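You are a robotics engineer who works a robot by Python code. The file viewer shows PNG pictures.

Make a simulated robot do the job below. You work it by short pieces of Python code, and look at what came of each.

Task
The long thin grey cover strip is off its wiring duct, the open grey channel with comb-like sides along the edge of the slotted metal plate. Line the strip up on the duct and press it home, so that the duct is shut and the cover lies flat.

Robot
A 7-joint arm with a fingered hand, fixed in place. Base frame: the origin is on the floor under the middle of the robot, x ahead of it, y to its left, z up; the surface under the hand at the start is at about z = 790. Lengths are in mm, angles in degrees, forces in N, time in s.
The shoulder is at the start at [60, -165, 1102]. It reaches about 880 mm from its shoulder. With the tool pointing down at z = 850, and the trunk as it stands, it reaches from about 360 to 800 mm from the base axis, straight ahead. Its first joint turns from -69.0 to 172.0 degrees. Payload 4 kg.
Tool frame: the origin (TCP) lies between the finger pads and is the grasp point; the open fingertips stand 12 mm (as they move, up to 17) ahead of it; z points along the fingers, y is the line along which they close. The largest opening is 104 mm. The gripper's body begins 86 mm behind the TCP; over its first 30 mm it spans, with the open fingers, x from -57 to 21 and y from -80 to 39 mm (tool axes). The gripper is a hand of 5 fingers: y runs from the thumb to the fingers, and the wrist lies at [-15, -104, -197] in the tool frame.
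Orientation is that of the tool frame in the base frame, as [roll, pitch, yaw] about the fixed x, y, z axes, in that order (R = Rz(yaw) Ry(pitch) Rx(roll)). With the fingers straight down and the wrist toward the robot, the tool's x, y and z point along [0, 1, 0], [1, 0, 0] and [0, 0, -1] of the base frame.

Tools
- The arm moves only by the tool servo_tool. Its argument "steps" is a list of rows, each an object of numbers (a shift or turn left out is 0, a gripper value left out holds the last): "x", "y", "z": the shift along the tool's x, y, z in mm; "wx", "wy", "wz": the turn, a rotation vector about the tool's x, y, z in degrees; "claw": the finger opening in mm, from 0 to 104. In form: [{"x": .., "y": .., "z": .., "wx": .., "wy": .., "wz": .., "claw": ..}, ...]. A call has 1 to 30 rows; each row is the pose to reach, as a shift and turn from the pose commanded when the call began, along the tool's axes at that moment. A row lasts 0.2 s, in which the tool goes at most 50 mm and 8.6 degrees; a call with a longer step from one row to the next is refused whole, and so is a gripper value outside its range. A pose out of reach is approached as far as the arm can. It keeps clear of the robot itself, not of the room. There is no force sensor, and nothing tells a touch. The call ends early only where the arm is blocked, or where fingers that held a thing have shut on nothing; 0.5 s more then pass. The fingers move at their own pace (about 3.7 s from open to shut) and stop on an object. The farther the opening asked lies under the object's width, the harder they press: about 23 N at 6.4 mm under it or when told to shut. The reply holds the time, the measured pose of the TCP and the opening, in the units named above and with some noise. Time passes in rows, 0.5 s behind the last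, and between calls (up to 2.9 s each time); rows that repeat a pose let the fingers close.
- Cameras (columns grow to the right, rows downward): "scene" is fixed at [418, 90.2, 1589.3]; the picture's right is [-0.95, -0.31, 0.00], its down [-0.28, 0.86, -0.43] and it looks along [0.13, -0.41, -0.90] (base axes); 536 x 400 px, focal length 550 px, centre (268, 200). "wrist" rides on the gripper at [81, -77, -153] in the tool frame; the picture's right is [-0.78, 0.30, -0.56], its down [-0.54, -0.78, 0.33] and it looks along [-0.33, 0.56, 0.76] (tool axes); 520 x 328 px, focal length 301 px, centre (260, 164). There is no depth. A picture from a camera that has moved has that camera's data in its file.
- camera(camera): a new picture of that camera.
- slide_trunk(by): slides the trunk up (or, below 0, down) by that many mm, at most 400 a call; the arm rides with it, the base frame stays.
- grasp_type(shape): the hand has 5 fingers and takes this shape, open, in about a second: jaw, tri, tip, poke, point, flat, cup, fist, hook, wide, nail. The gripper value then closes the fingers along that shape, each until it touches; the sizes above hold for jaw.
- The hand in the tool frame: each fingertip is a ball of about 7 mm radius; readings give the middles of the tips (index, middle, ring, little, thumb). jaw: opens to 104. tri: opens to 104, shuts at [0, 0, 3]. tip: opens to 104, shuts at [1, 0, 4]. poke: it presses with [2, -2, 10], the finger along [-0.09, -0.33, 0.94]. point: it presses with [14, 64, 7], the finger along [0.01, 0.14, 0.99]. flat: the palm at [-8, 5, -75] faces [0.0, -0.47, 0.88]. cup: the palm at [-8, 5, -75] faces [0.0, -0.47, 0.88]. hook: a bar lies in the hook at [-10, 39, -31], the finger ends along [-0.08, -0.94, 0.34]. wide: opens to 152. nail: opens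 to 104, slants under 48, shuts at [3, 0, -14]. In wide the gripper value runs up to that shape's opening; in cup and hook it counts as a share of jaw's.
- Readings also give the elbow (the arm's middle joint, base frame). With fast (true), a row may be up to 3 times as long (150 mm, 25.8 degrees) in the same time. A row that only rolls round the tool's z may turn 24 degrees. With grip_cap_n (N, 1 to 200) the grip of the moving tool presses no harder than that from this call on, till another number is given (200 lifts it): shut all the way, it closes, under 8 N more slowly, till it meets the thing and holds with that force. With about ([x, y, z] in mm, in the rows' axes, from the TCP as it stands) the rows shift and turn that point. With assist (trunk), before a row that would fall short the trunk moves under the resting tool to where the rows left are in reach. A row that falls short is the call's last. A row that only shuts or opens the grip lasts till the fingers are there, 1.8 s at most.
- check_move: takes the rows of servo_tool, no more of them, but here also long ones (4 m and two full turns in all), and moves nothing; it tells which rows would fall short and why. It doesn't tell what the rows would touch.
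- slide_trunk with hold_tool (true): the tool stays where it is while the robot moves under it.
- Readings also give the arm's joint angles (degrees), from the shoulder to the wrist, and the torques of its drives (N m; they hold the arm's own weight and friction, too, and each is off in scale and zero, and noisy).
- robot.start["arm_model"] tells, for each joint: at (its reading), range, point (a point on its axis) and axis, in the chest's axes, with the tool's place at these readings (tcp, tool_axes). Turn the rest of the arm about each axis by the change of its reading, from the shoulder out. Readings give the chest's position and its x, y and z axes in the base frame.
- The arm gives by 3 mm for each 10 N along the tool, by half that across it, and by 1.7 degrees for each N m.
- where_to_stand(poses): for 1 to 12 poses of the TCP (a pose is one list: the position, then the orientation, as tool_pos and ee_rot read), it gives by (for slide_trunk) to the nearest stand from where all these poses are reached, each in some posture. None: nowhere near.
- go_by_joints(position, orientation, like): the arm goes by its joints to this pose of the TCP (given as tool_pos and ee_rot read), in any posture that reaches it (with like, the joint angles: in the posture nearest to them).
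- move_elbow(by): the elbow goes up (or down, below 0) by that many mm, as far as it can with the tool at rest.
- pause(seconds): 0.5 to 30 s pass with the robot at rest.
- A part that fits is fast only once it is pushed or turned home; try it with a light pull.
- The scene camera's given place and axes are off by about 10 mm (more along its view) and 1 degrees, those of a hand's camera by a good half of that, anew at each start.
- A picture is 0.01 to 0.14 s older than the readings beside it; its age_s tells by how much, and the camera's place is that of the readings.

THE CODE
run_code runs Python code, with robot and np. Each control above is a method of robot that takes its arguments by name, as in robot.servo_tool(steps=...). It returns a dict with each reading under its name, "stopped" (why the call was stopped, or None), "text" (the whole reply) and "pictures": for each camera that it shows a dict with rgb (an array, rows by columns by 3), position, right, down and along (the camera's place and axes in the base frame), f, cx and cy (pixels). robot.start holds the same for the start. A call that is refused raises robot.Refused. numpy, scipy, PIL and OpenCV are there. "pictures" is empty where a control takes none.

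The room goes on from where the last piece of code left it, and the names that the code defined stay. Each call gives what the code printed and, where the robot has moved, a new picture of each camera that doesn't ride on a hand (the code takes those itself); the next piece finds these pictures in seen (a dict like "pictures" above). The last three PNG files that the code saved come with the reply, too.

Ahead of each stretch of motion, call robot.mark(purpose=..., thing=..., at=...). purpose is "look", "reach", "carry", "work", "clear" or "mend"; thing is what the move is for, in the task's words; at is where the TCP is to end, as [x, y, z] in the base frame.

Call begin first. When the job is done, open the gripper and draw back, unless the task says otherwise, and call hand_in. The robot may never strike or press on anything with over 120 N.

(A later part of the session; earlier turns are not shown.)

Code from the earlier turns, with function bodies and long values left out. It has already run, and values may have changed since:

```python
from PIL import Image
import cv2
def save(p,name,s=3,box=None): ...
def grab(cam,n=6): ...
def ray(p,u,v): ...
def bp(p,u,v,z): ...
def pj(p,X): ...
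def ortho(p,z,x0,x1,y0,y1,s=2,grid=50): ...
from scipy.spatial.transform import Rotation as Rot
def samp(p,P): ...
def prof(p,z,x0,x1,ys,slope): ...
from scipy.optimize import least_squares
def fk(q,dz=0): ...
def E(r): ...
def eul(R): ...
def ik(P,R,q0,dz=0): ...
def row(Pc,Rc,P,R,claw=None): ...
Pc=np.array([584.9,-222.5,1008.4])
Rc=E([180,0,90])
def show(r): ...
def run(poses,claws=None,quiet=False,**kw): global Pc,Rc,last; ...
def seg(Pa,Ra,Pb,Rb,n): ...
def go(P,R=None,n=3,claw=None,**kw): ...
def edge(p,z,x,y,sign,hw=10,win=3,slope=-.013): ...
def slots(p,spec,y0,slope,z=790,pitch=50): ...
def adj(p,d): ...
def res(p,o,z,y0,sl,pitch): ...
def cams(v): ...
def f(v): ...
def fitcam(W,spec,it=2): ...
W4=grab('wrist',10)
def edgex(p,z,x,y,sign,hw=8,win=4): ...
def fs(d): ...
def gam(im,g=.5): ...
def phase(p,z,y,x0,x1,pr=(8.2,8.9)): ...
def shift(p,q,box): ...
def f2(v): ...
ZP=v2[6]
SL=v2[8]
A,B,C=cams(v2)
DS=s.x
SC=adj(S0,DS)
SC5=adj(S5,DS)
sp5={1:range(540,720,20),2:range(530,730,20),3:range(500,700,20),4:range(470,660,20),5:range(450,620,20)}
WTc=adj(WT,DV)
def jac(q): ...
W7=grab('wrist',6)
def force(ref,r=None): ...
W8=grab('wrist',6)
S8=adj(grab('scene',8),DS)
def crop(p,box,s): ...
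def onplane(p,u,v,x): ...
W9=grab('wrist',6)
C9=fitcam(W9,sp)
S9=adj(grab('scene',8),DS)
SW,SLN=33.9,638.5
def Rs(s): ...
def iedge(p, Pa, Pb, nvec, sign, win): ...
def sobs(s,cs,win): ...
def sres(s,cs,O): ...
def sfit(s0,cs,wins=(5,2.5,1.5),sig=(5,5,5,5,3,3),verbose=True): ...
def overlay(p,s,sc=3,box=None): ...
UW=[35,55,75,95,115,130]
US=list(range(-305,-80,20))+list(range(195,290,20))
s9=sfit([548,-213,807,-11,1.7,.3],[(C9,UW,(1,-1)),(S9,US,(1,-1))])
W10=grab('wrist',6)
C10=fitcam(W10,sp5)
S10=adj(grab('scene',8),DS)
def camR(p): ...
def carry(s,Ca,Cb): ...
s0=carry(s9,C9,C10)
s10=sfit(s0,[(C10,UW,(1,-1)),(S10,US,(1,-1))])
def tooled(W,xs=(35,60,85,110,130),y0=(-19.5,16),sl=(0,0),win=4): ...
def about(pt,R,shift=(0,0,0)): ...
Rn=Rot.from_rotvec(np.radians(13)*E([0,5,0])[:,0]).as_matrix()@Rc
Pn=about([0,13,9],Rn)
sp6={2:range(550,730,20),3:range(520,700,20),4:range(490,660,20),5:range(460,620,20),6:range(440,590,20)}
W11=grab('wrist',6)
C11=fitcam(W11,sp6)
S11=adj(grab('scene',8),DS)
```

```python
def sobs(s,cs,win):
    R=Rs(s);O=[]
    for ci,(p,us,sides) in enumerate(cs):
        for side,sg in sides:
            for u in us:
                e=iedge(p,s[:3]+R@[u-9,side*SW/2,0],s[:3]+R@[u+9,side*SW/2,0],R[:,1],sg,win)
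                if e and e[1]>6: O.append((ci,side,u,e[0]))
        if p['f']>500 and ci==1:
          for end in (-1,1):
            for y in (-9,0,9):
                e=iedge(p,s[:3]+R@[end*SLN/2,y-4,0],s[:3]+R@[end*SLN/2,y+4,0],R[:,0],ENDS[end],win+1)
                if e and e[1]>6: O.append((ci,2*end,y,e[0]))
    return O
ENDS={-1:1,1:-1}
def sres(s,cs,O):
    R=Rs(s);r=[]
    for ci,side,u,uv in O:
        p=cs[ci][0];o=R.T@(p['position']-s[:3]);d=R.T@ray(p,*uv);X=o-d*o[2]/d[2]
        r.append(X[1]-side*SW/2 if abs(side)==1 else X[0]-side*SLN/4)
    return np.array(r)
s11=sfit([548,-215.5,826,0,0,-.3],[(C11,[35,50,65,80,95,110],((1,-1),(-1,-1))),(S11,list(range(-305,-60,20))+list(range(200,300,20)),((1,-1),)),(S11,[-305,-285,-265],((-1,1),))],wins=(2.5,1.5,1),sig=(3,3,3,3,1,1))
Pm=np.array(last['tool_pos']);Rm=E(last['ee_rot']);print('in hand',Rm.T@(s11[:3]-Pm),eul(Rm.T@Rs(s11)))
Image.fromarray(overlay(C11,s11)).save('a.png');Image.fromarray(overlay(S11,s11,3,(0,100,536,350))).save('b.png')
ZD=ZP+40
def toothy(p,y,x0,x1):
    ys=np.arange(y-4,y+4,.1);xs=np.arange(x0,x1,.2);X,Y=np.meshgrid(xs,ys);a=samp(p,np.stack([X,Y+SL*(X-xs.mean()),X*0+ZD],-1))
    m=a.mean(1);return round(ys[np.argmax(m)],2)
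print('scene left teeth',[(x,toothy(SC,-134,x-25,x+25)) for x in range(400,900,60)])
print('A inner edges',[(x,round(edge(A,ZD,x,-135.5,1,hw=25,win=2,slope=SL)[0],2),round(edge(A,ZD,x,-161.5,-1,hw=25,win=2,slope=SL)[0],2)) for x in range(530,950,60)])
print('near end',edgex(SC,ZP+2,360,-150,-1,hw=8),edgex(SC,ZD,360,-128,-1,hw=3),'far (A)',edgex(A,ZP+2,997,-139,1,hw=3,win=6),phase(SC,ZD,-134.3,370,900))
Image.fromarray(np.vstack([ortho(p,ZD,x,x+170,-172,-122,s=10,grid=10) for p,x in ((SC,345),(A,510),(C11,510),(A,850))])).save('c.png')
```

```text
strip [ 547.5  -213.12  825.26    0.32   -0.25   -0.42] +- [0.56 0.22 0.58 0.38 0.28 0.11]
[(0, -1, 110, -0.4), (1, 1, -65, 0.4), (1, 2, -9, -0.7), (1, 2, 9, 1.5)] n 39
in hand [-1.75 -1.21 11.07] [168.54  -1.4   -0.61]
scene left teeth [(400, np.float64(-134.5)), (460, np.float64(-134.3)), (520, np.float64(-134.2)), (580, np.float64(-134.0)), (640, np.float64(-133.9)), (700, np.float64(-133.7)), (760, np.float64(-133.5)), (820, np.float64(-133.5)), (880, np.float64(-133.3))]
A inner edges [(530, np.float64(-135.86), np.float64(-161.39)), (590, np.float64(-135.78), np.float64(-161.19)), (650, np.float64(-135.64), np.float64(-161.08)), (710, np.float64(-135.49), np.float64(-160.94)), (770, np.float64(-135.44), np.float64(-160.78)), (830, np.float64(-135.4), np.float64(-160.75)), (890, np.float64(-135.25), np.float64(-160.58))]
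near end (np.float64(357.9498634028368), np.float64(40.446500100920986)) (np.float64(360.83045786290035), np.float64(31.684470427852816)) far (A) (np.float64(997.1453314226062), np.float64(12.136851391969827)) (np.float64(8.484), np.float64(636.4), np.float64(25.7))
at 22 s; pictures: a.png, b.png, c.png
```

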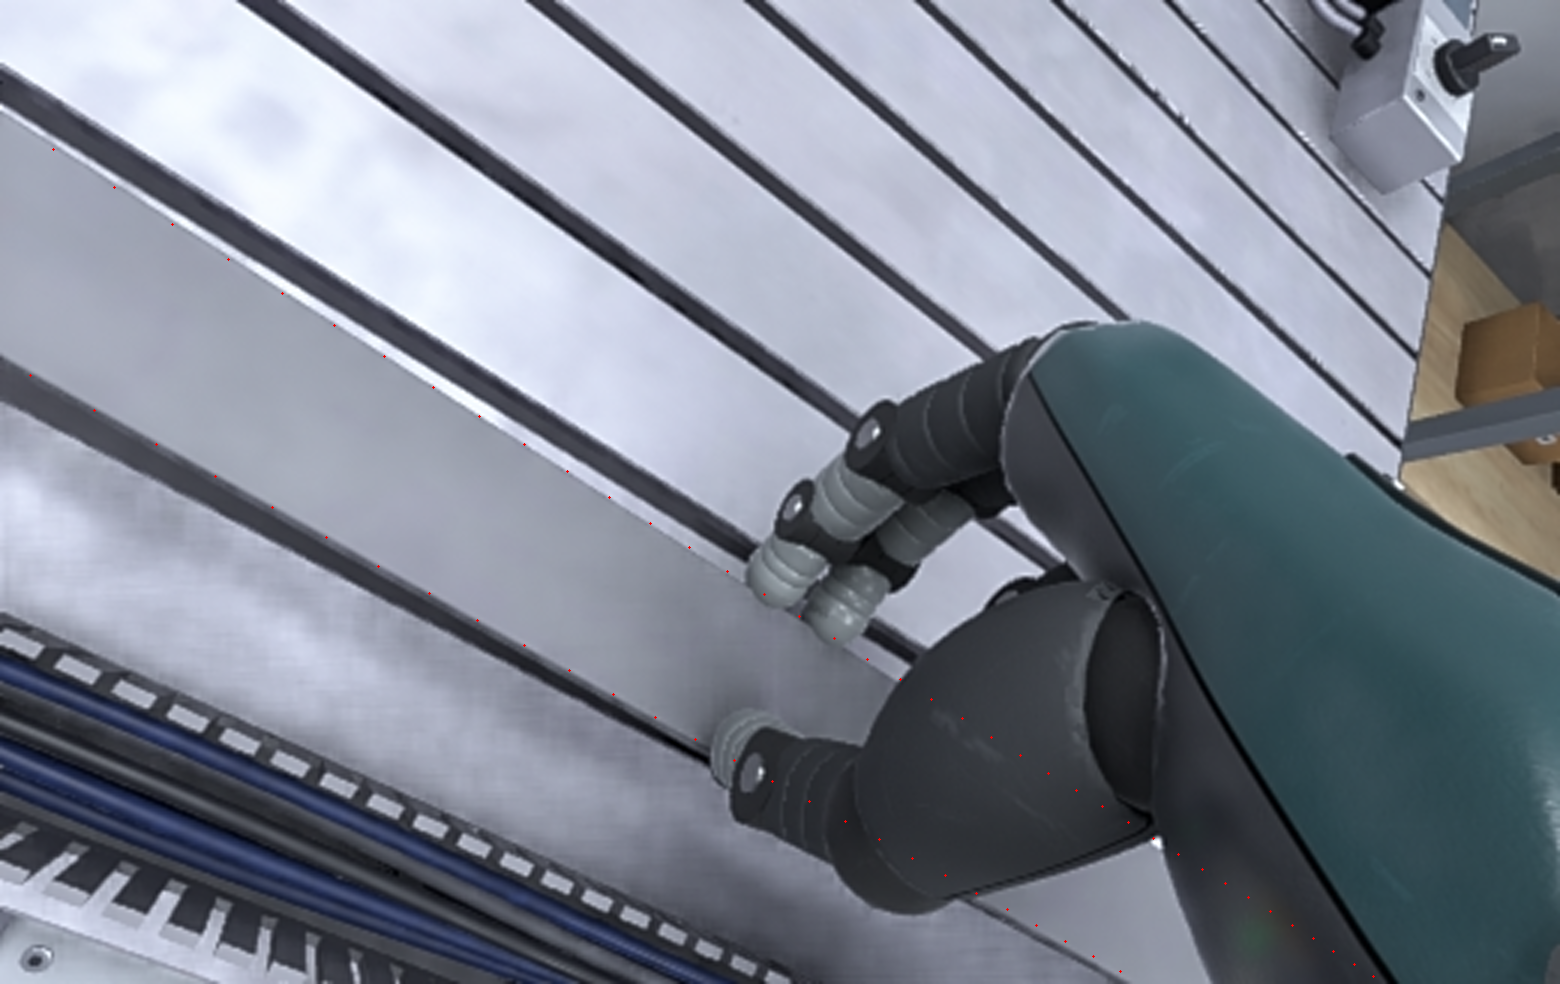

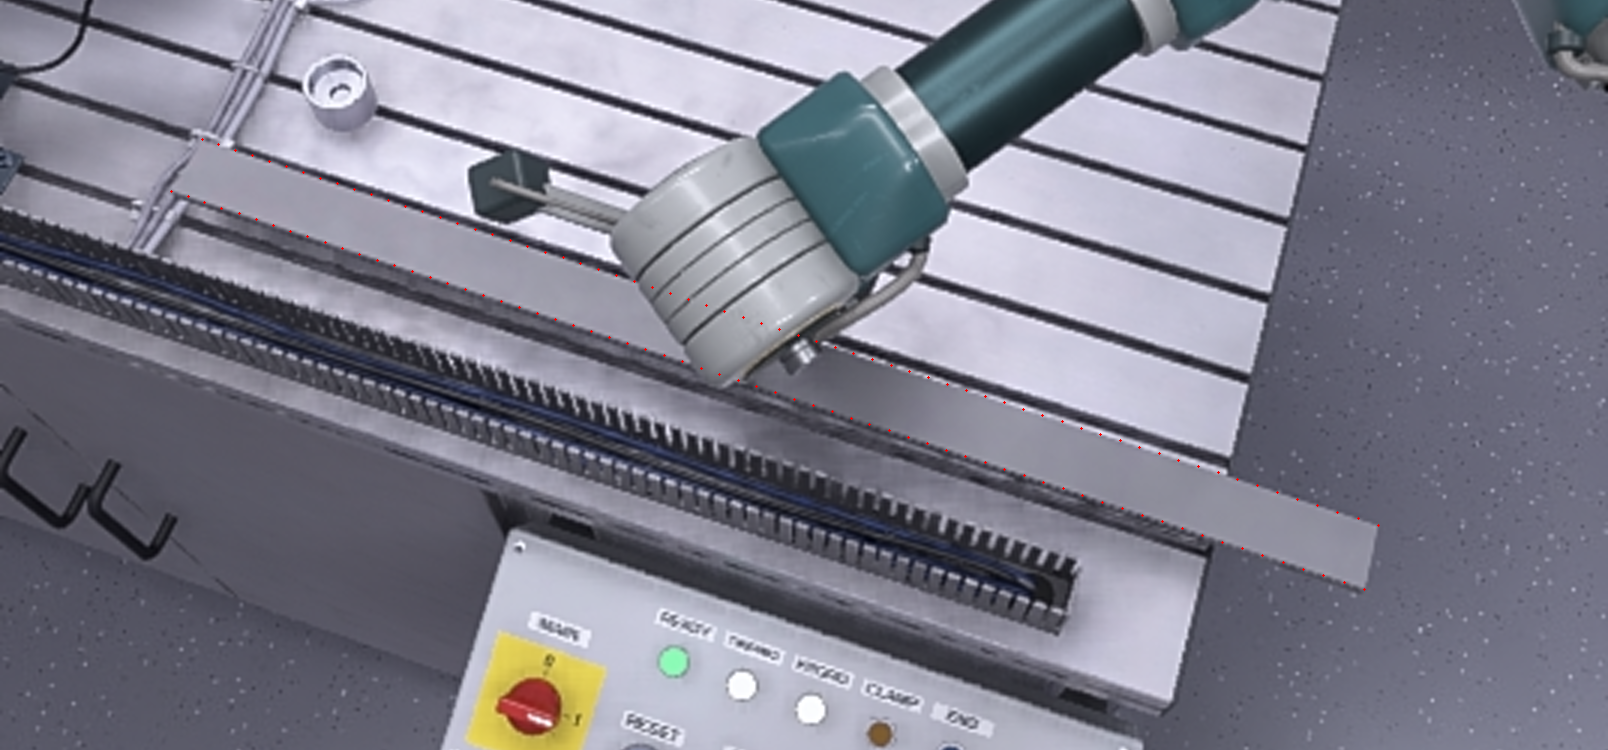

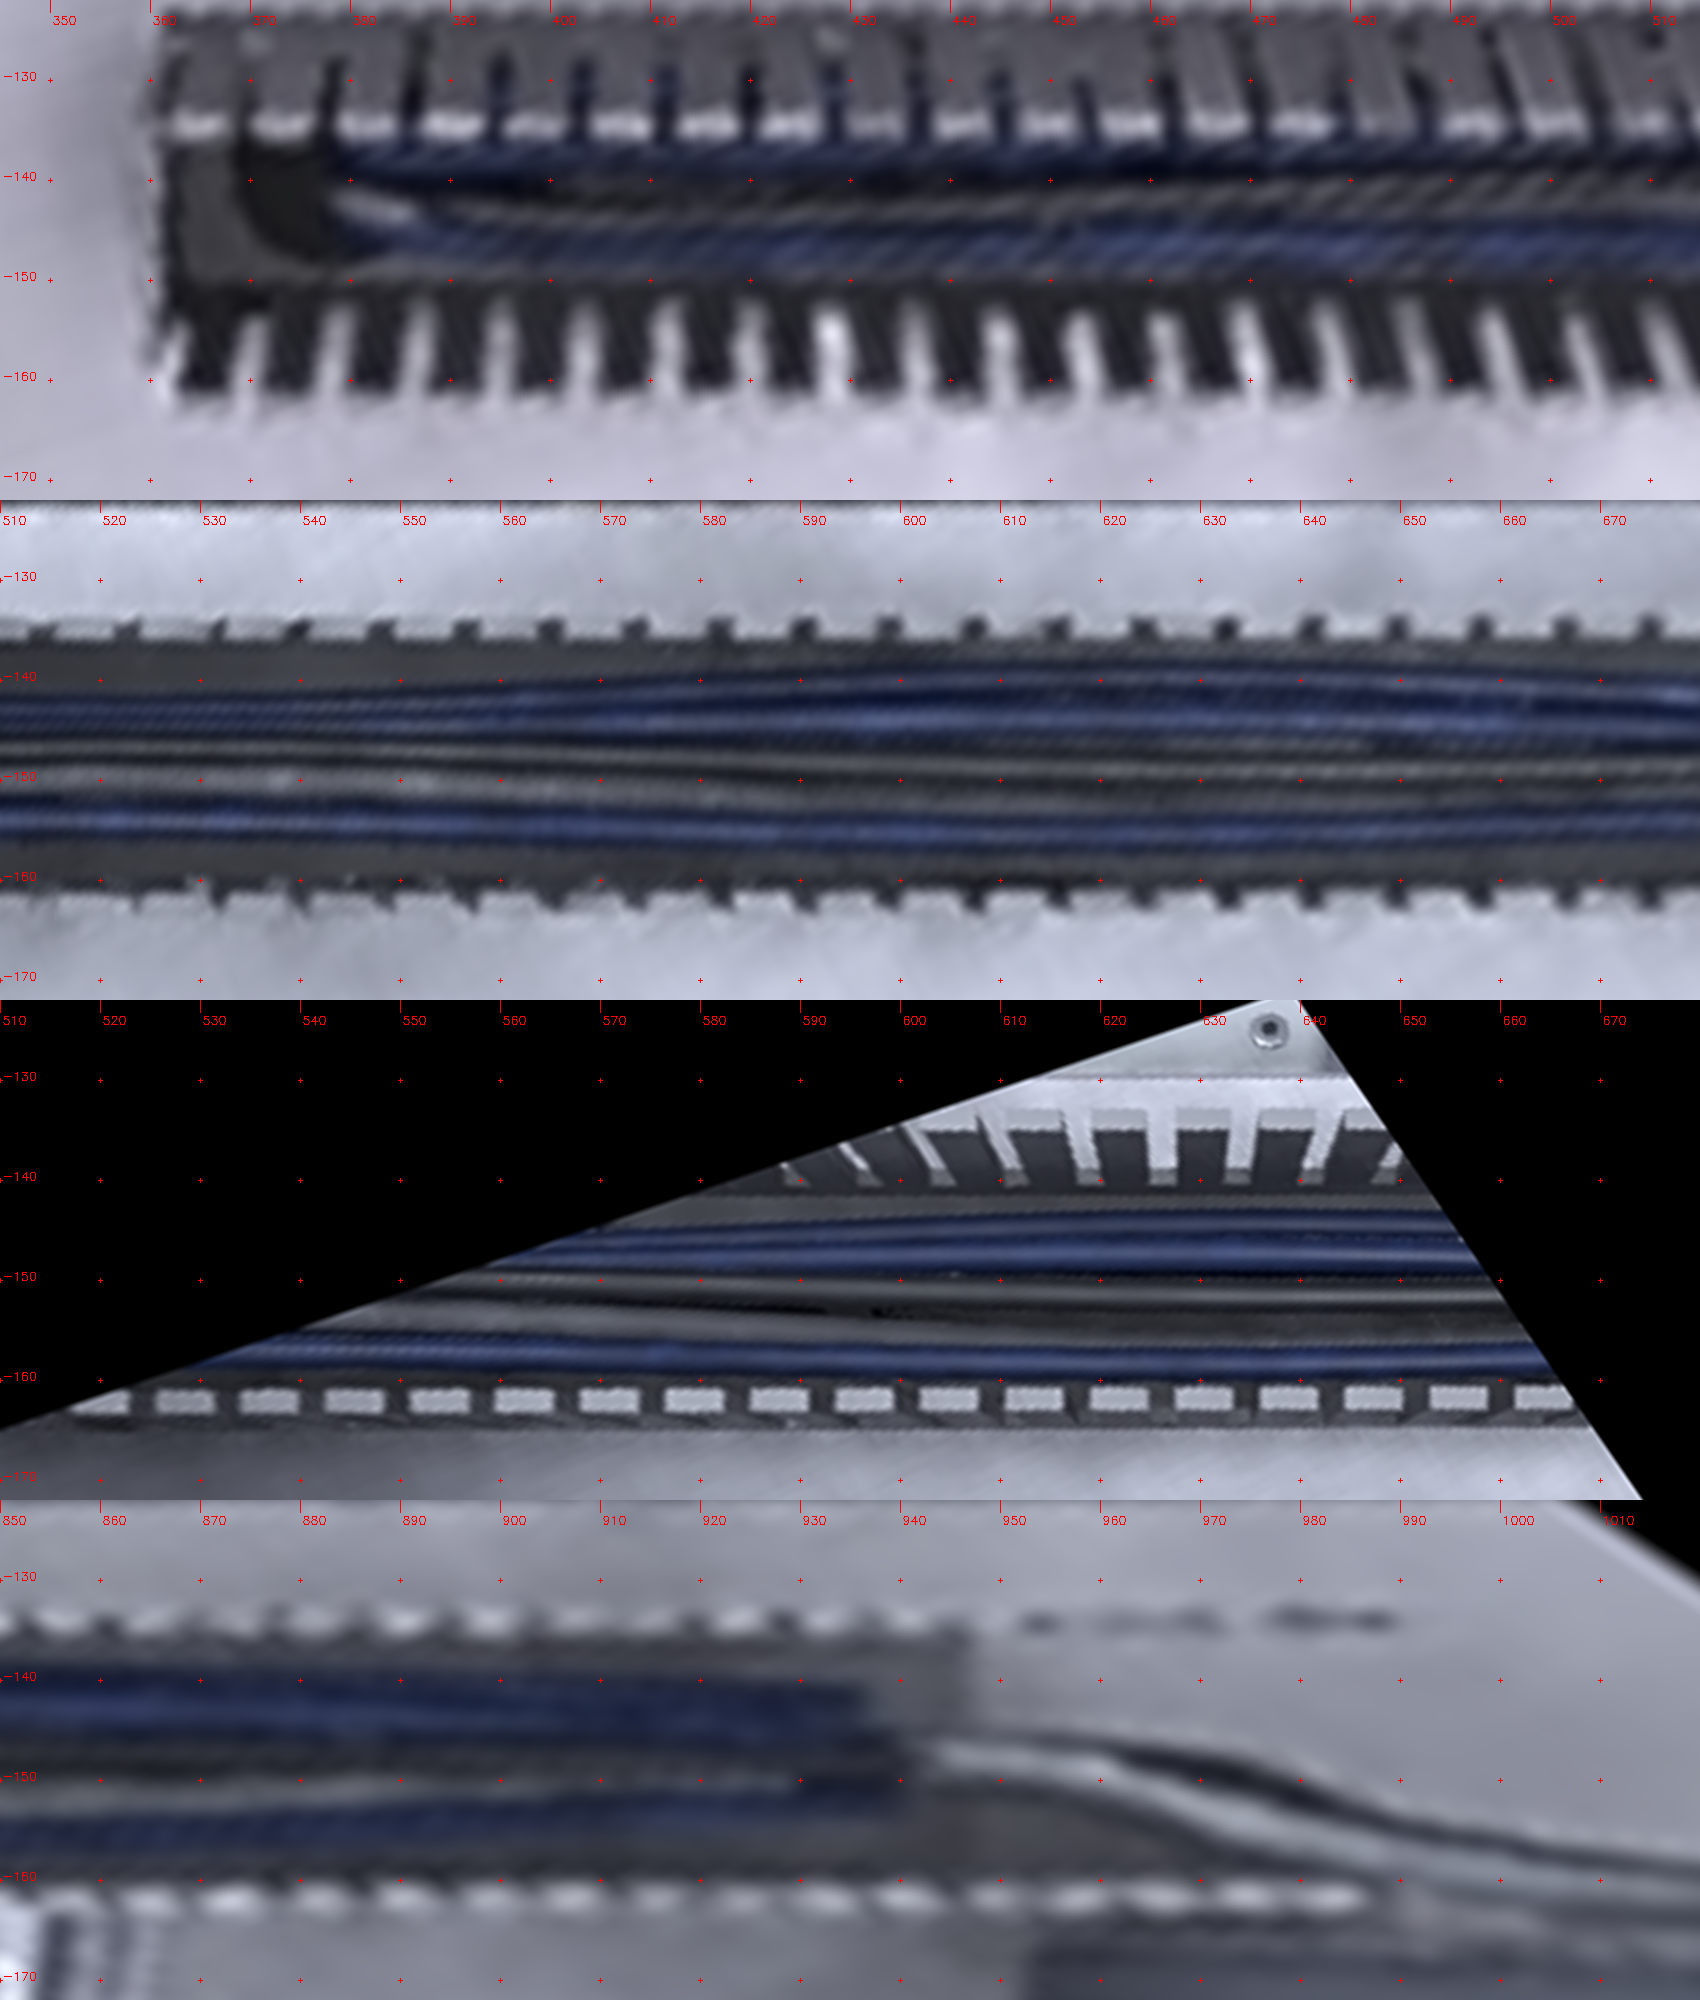

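```python
DUCT=np.array([677.,-147.8,ZD]);DYAW=.15
def toolfor(s_now,s_t):
    T=Rs(s_t)@Rs(s_now).T;return np.array(s_t[:3])+T@(Pc-s_now[:3]),T@Rc
st=np.array([677,-145.3,845,-7,0,DYAW])
def sm(t): t=np.clip(t,0,1);return t*t*(3-2*t)
poses=[]
for t in np.linspace(0,1,19)[1:]:
    s=s11.copy()
    s[0]+=(st[0]-s11[0])*sm((t-.15)/.85);s[1]+=(st[1]-s11[1])*sm((t-.12)/.55)
    s[2]+=(855-s11[2])*sm(t/.35)+(st[2]-855)*sm((t-.7)/.3);s[3:]+=(st[3:]-s11[3:])*sm(t)
    poses.append(toolfor(s11,s))
print(robot.check_move(steps=[row(Pc,Rc,*p) for p in poses])['text'])
robot.mark(purpose='carry',thing='cover strip',at=[float(x) for x in poses[-1][0]])
r=run(poses);r12=r
sp7={0:range(700,820,20),1:range(690,840,20),2:range(650,820,20),3:range(620,790,20),4:range(590,750,20),5:range(560,720,20)}
W12=grab('wrist',6);C12=fitcam(W12,sp7);S12=adj(grab('scene',10),DS)
s0=carry(s11,C11,C12);print('pred',s0)
Image.fromarray(overlay(C12,s0)).save('a.png');Image.fromarray(overlay(S12,s0,4,(0,130,400,330))).save('b.png')
print(tooled(W12,sl=(-.01,-.025),y0=(-21,15),win=2.5))
```

```text
every row is in reach
fingertips at the last pose, as now bent (base frame): [[686.0, -167.0, 851.0], [669.0, -167.0, 850.0], [651.0, -148.0, 920.0], [639.0, -148.0, 925.0], [678.0, -130.0, 854.0]]
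t 26.3 stop None pos [678.7, -147.9, 856.0] rot [-175.3, -1.5, -0.3] open 22.5 
 cmd [ 678.33 -149.71  855.1 ] [-175.37   -1.44   -0.47] 
 q [95.1, 14.8, -109.9, 54.8, -101.2, 97.1, -50.6] 
 tq [18.01, 0.34, 7.24, -1.01, -0.61, 0.73, 0.07] 
 tips [[7.9, 19.5, 3.9], [-9.2, 19.2, 3.8], [-24.8, -4.8, -64.8], [-36.4, -6.2, -69.8], [0.0, -18.2, 3.2]] chest [3.8, -2.6, 1102.1]
fit n 33 rms 0.10157334367518991 d [-0.17  0.61 -0.53 -0.   -0.09 -0.04] pos [ 756.32  -85.05 1015.06]
pred [ 676.68 -145.85  843.86   -6.85   -0.3     0.39]
[[-21.26 -21.55 -21.76 -22.04    nan]
 [ 13.83  13.45  13.04  12.68  12.37]]
at 26 s; pictures: scene, a.png, b.png
```

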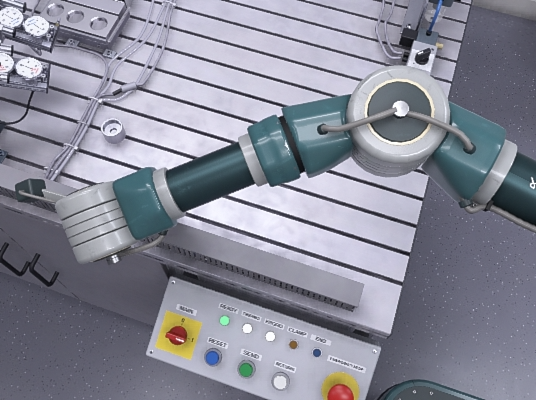

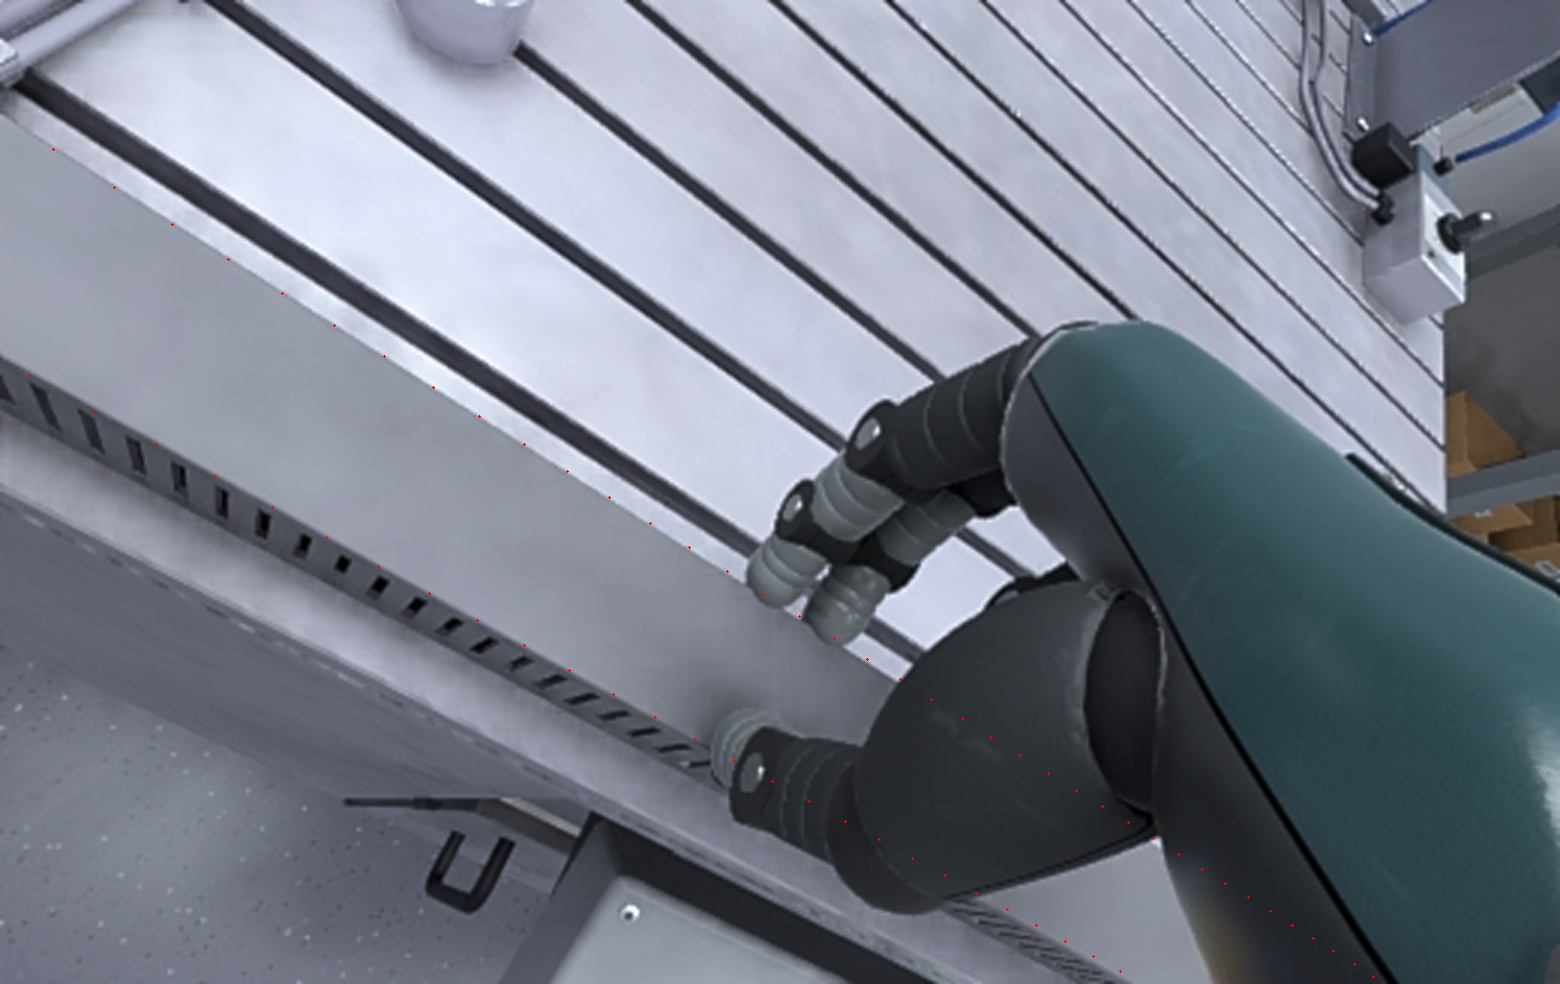

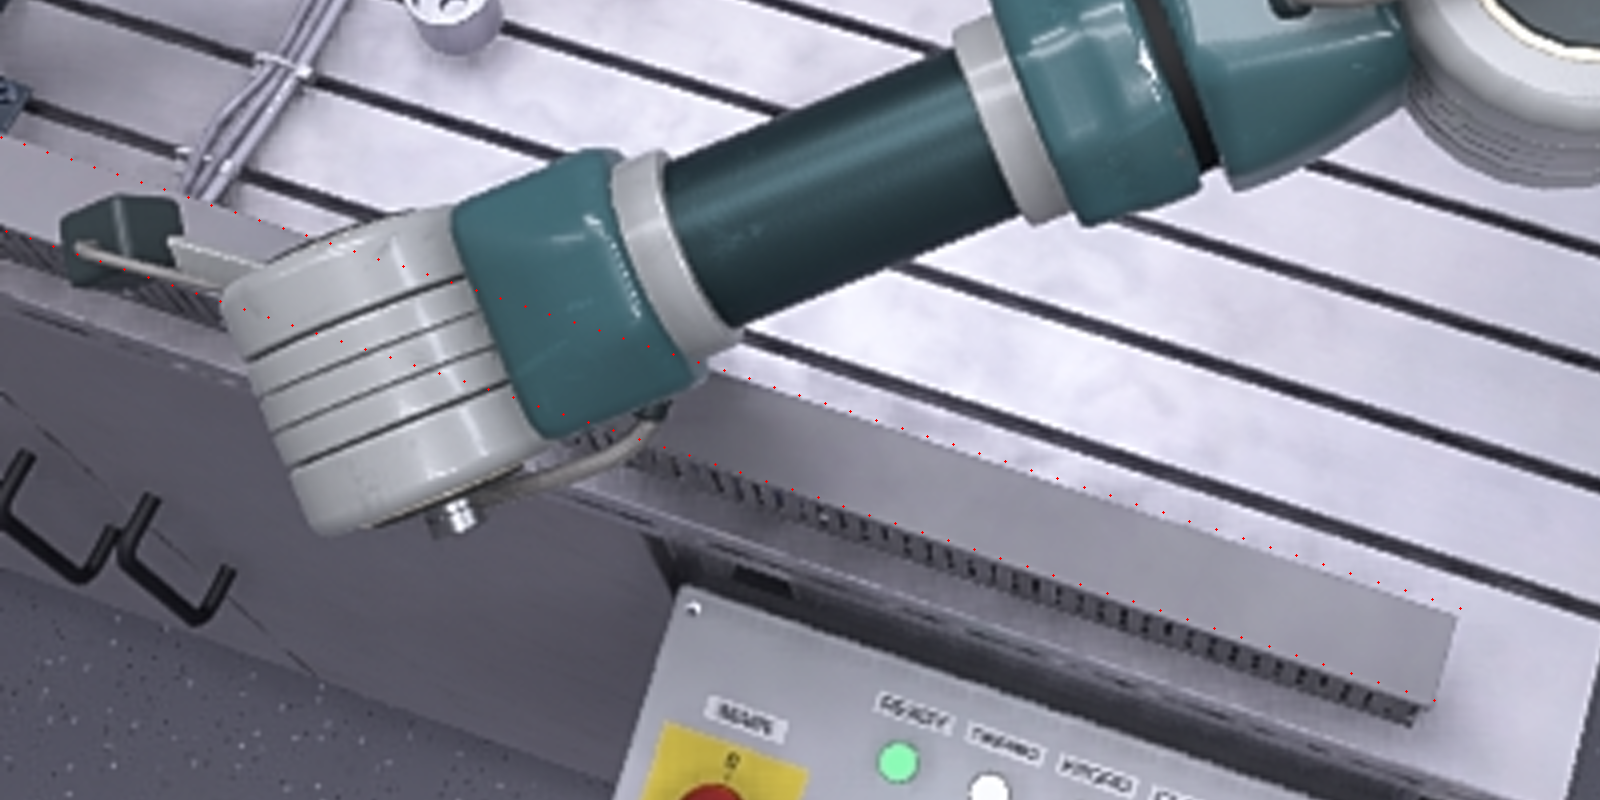

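```python
ENDS[-1]=-1
UN=list(range(-305,-50,20))
def CS(Cw,Sc): return [(Cw,[30,45,60,75,90,105],((1,-1),(-1,-1))),(Sc,UN,((1,-1),(-1,-1))),(Sc,[222,232],((1,-1),)),(Sc,[220,240],((-1,-1),)),(Cw,[-95,-115,-135],((1,-1),))]
def offs(s,cs,win=4):
    O=sobs(s,cs,win);r=sres(s,cs,O)
    for ci in range(len(cs)):
        for side in (1,-1,-2):
            l=[f'{o[2]}:{x:.1f}' for o,x in zip(O,r) if o[0]==ci and o[1]==side]
            if l: print(ci,side,' '.join(l))
offs(s0,CS(C12,S12),5)
s12=sfit(s0+[0,0,0,0,0,-.3],CS(C12,S12),wins=(3,1.5,1),sig=(2,2,2,1,.7,.7));offs(s12,CS(C12,S12),1.5)
print([robot.camera(camera=c)['pictures'][c]['age_s'] for c in ('scene','wrist','scene','wrist')])
Image.fromarray(np.vstack([ortho(p,ZD,x,x+170,-180,-112,s=10,grid=10) for p,x in ((S12,345),(C12,660))])).save('c.png')
```

```text
0 1 30:0.2 45:0.1 60:0.1 75:-0.1 90:-0.2 105:-0.3
0 -1 30:0.3 45:0.2 60:0.1 75:0.0 90:-0.0 105:-0.1
1 1 -305:2.9 -285:2.6 -265:2.4 -245:2.2 -225:2.0 -205:2.0 -185:1.7 -165:1.7 -145:1.4 -125:1.4 -105:1.3 -85:1.3 -65:1.7
1 -1 -305:2.6 -285:2.3 -265:2.2 -245:2.1 -225:1.9 -205:2.1 -185:1.9 -165:1.8 -145:1.6 -125:1.5 -105:1.2 -85:1.1 -65:1.0
1 -2 -9:-0.2 0:-0.4 9:-0.4
2 1 222:-1.1
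4 1 -95:1.1
strip [ 676.5  -145.4   843.67   -6.82   -0.05   -0.11] +- [0.23 0.27 0.82 0.69 0.33 0.11]
[(1, 1, -65, 0.7)] n 44
0 1 30:-0.1 45:-0.0 60:0.0 75:-0.0 90:-0.0 105:-0.0
0 -1 30:-0.0 45:-0.0 60:-0.0 75:-0.0 90:0.0 105:0.0
1 1 -305:0.2 -285:0.0 -265:-0.0 -245:-0.1 -225:-0.1 -205:0.0 -185:-0.1 -165:0.0 -145:-0.1 -125:0.0 -105:0.0 -85:0.2 -65:0.7
1 -1 -305:-0.0 -285:-0.2 -265:-0.2 -245:-0.1 -225:-0.1 -205:0.1 -185:0.1 -165:0.2 -145:0.1 -125:0.1 -105:0.0 -85:0.0 -65:0.0
1 -2 -9:0.1 0:-0.0 9:-0.1
2 1 222:-0.0
4 1 -95:-0.1
[0.075, 0.02, 0.075, 0.02]
at 26 s; pictures: c.png
```

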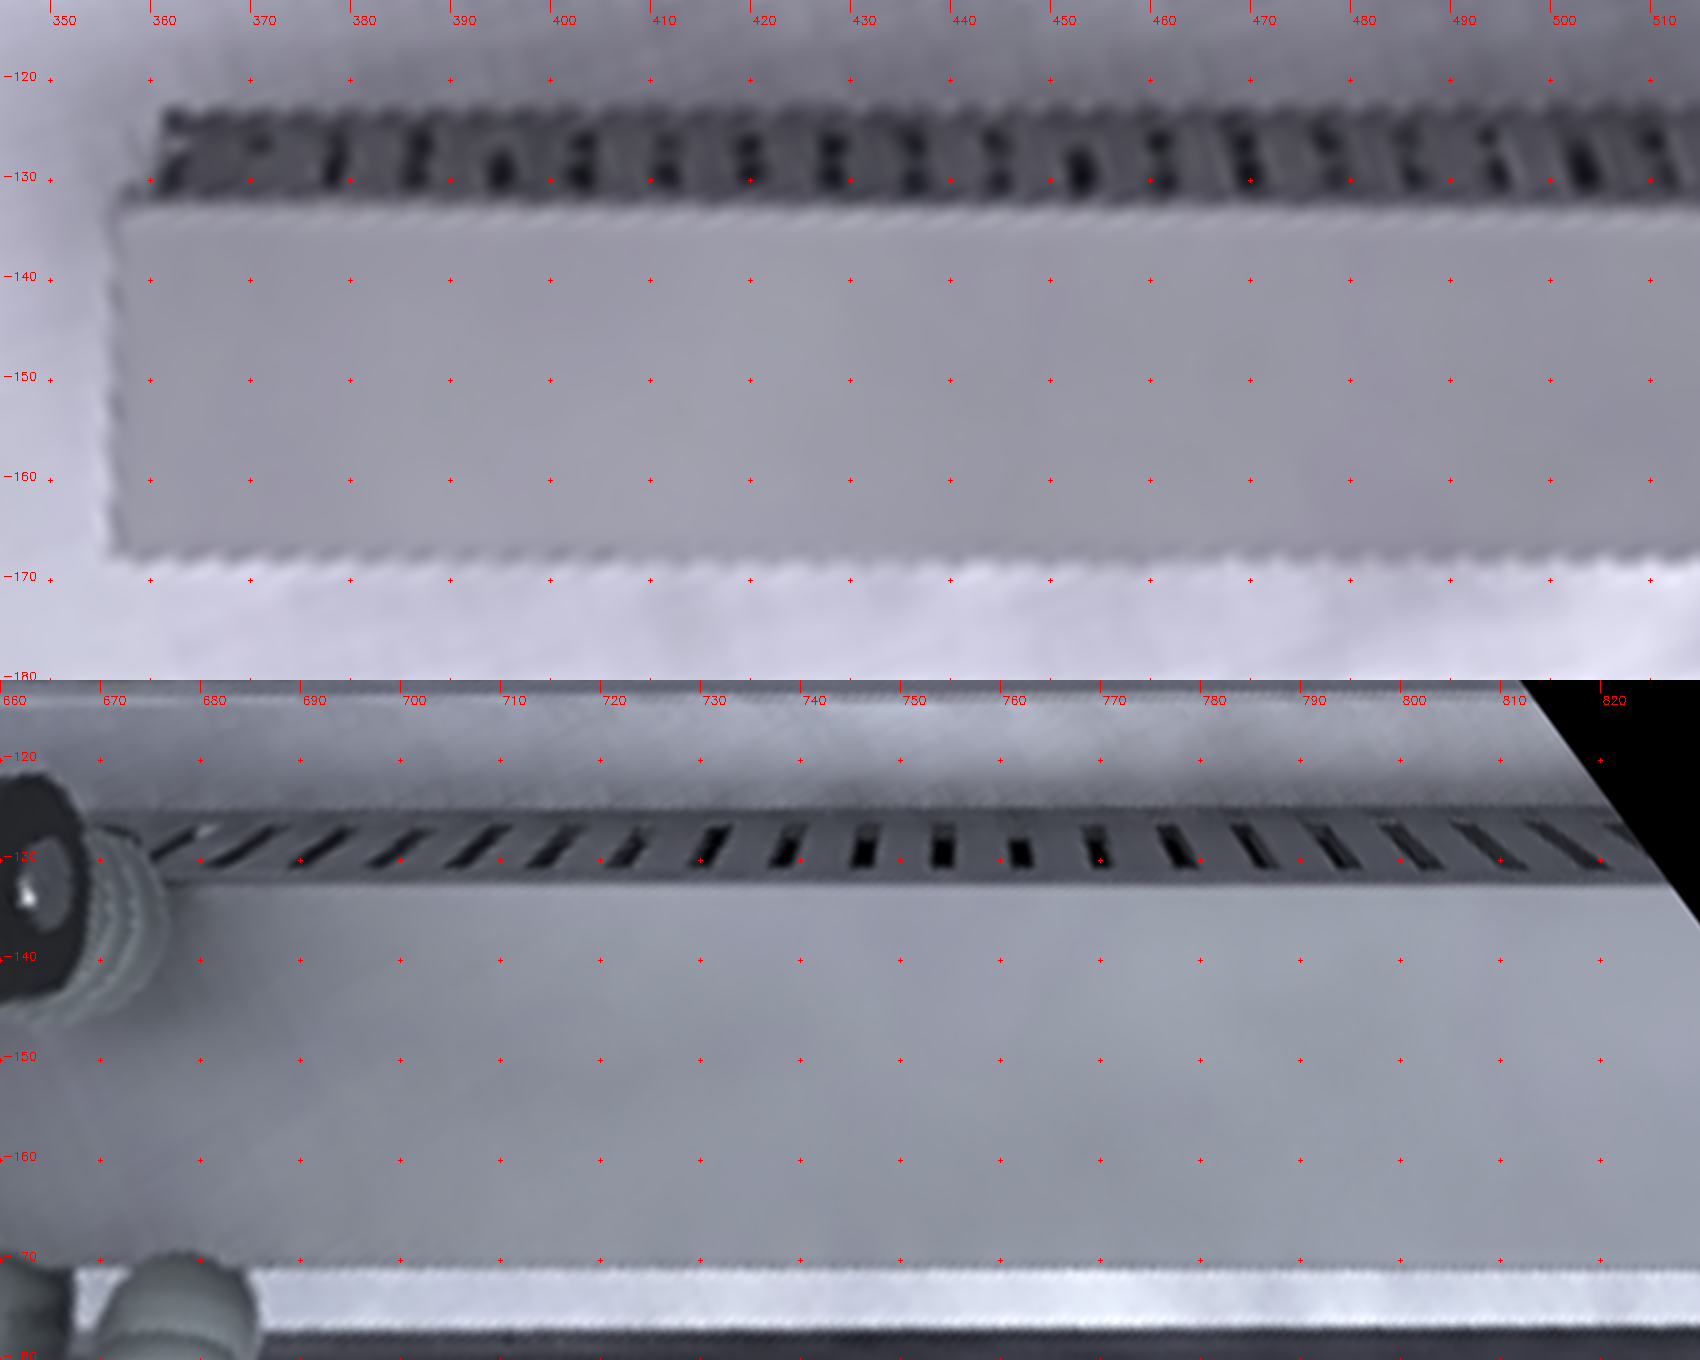

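```python
def look(sprev,Cprev,sig=(1,1,1,.7,.4,.5)):
    global Wl,Cl,Sl
    Wl=grab('wrist',6);Cl=fitcam(Wl,sp7);Sl=adj(grab('scene',10),DS)
    s0=carry(sprev,Cprev,Cl);print('pred ',s0)
    s=sfit(s0,CS(Cl,Sl),wins=(3,1.5,1),sig=sig)
    print('force',force(r12))
    Image.fromarray(np.vstack([ortho(p,ZD,x,x+170,-175,-115,s=10,grid=10) for p,x in ((Sl,345),(Cl,660))])).save('c.png')
    return s,Cl,Sl
p1=toolfor(s12,np.array([677,-143.8,840,-7,0,DYAW]));p2=toolfor(s12,np.array([677,-143.8,832.6,-7,0,DYAW]))
robot.mark(purpose='carry',thing='cover strip',at=[float(x) for x in p2[0]])
r=run(seg(Pc,Rc,*p1,2)+seg(*p1,*p2,4))
s13,C13,S13=look(s12,C12)
```

```text
t 27.9 stop None pos [679.3, -147.1, 845.1] rot [-175.3, -1.5, -0.3] open 22.5 
 cmd [ 678.86 -148.07  844.04] [-175.55   -1.39   -0.2 ] 
 q [94.0, 14.1, -110.2, 53.6, -101.5, 96.3, -50.5] 
 tq [18.08, 0.08, 6.91, -1.04, -0.67, 0.69, 0.01] 
 tips [[7.9, 19.5, 3.9], [-9.2, 19.2, 3.8], [-24.8, -4.8, -64.8], [-36.4, -6.2, -69.8], [0.0, -18.2, 3.2]] chest [3.9, -2.5, 1102.1]
fit n 30 rms 0.09739846136781946 d [ 0.57 -0.6  -0.42 -0.01 -0.07 -0.15] pos [ 757.74  -82.63 1004.28]
pred  [ 677.93 -142.8   832.82   -6.75   -0.04   -0.08]
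strip [ 678.38 -142.41  834.53  -10.16    2.93   -0.9 ] +- [0.25 0.48 1.57 1.99 0.57 0.19]
[(0, -1, 30, 0.3), (1, -2, -9, 0.6), (1, -2, 9, -0.5), (2, 1, 232, -0.5)] n 44
force (array([-0.29, -0.11,  0.15]), array([-1.28, -0.41,  0.19,  0.29, -0.21,  0.  ]))
at 28 s; pictures: scene, c.png
```

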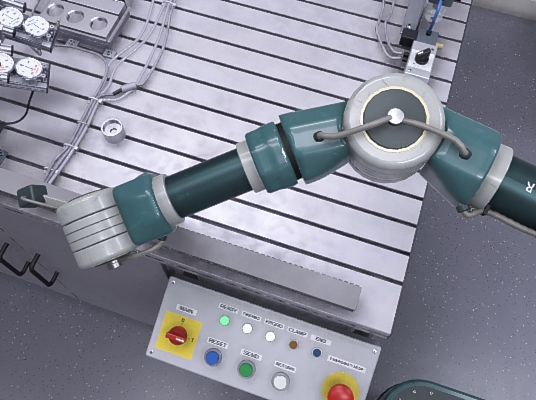

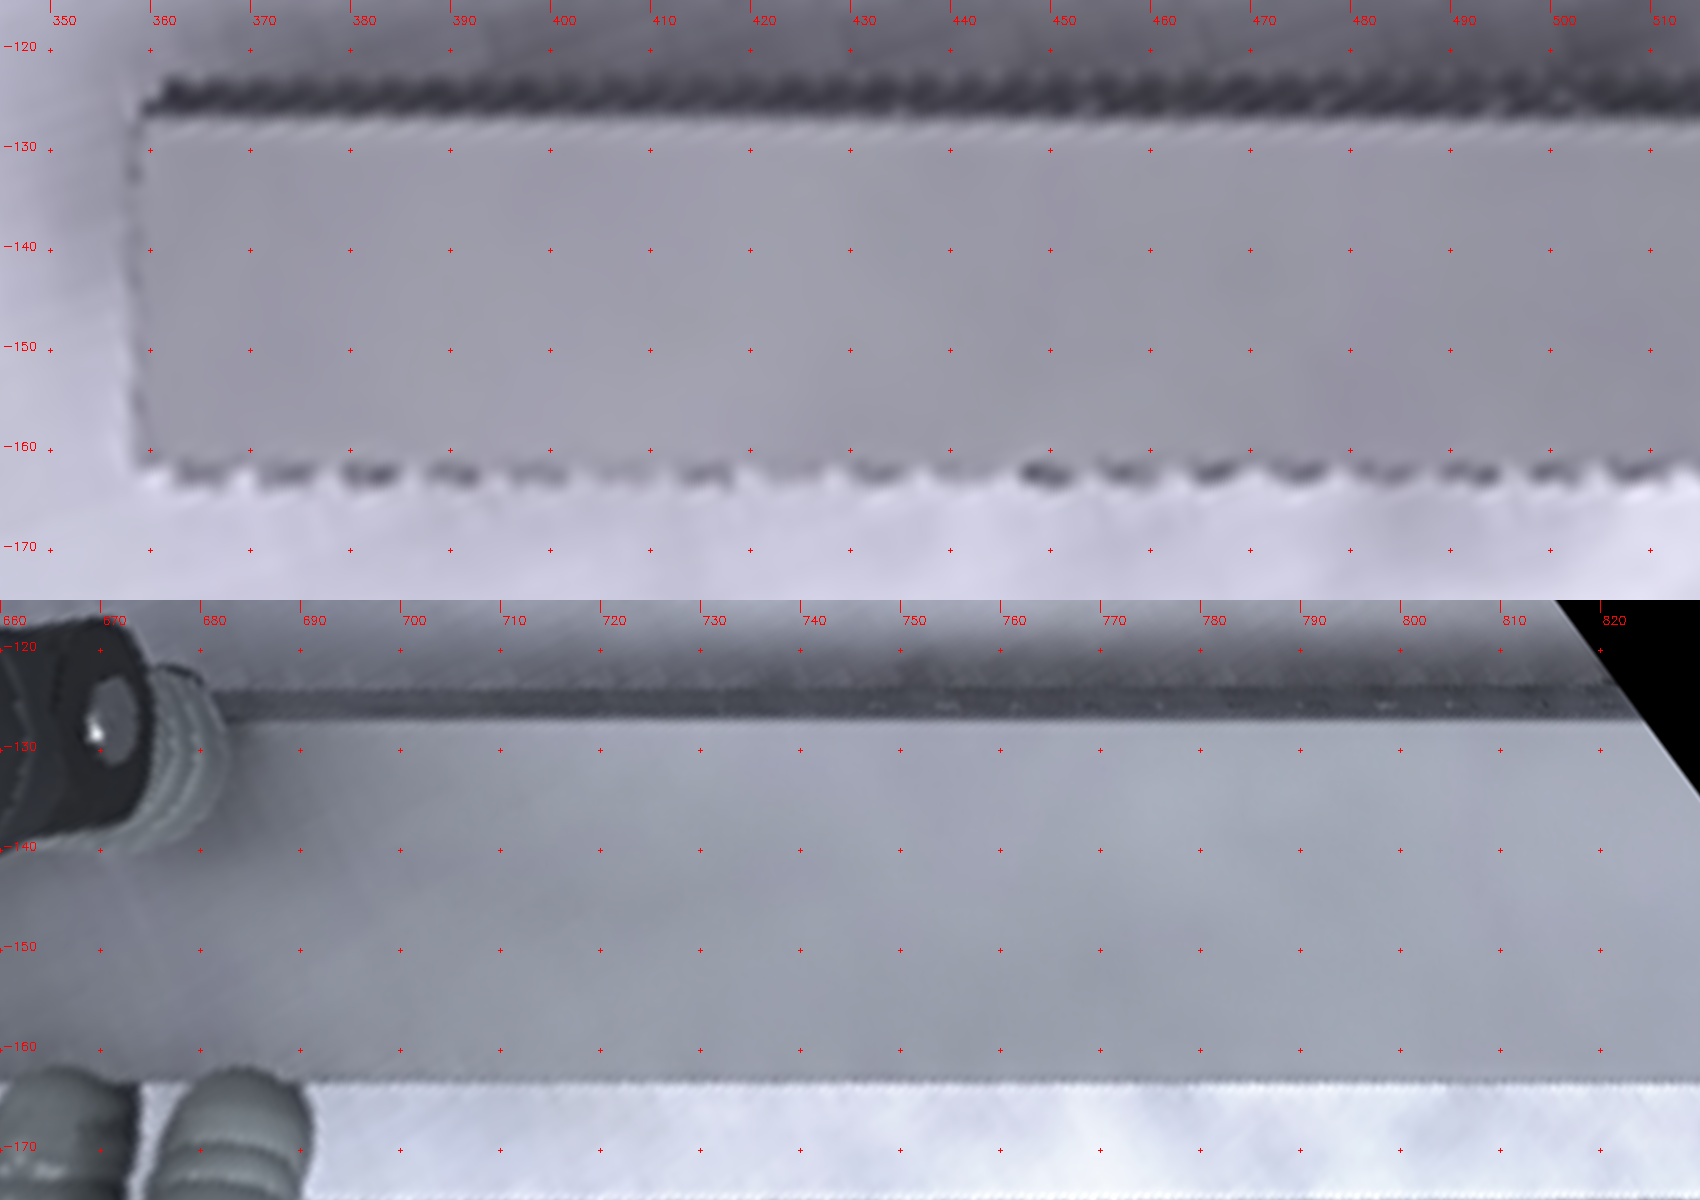

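```python
def CS(Cw,Sc): return [(Cw,[30,45,60,75,90,105,120],((1,-1),(-1,-1))),(Sc,UN[:-1],((1,-1),)),(Sc,[222,232],((1,-1),)),(Cw,[-95,-115],((1,-1),))]
s0=carry(s12,C12,C13);offs(s0,CS(C13,S13),2)
s13=sfit(s0,CS(C13,S13),wins=(2,1),sig=(1,1,1,.7,.4,.5));offs(s13,CS(C13,S13),1.5)
print(tooled(W12,sl=(-.01,-.025),y0=(-21,15),win=2.5));print(tooled(Wl,sl=(-.01,-.025),y0=(-21,15),win=2.5))
save(Wl,'w.png')
```

```text
0 1 30:0.0 45:0.1 60:0.1 75:0.1 90:0.1 105:0.1 120:0.1
0 -1 30:-0.1 45:-0.0 60:-0.0 75:0.0 90:0.0 105:0.1 120:0.1
1 1 -305:-0.1 -285:-0.0 -265:0.0 -245:-0.1 -225:-0.1 -205:-0.1 -185:-0.1 -165:-0.0 -145:-0.2 -125:-0.3 -105:-0.2 -85:-0.1
1 -2 -9:-0.1 0:-0.6 9:-1.0
2 1 222:-0.2 232:-0.3
3 1 -95:0.0
strip [ 677.37 -142.66  833.3    -6.2     0.02   -0.08] +- [0.22 0.22 0.69 0.83 0.32 0.1 ]
[(1, -2, -9, 0.5), (1, -2, 9, -0.3)] n 32
0 1 30:0.0 45:0.1 60:0.1 75:0.1 90:0.1 105:0.1 120:0.1
0 -1 30:-0.0 45:-0.0 60:-0.0 75:0.0 90:0.0 105:0.1 120:0.1
1 1 -305:0.0 -285:0.1 -265:0.1 -245:0.0 -225:-0.1 -205:-0.0 -185:-0.0 -165:0.0 -145:-0.2 -125:-0.2 -105:-0.2 -85:-0.0
1 -2 -9:0.5 0:-0.0 9:-0.3
2 1 222:-0.2 232:-0.3
3 1 -95:0.0
[[-21.26 -21.55 -21.76 -22.04    nan]
 [ 13.83  13.45  13.04  12.68  12.37]]
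[[-21.36 -21.63 -21.83 -22.11    nan]
 [ 13.86  13.44  13.02  12.59  12.32]]
at 28 s; pictures: w.png
```

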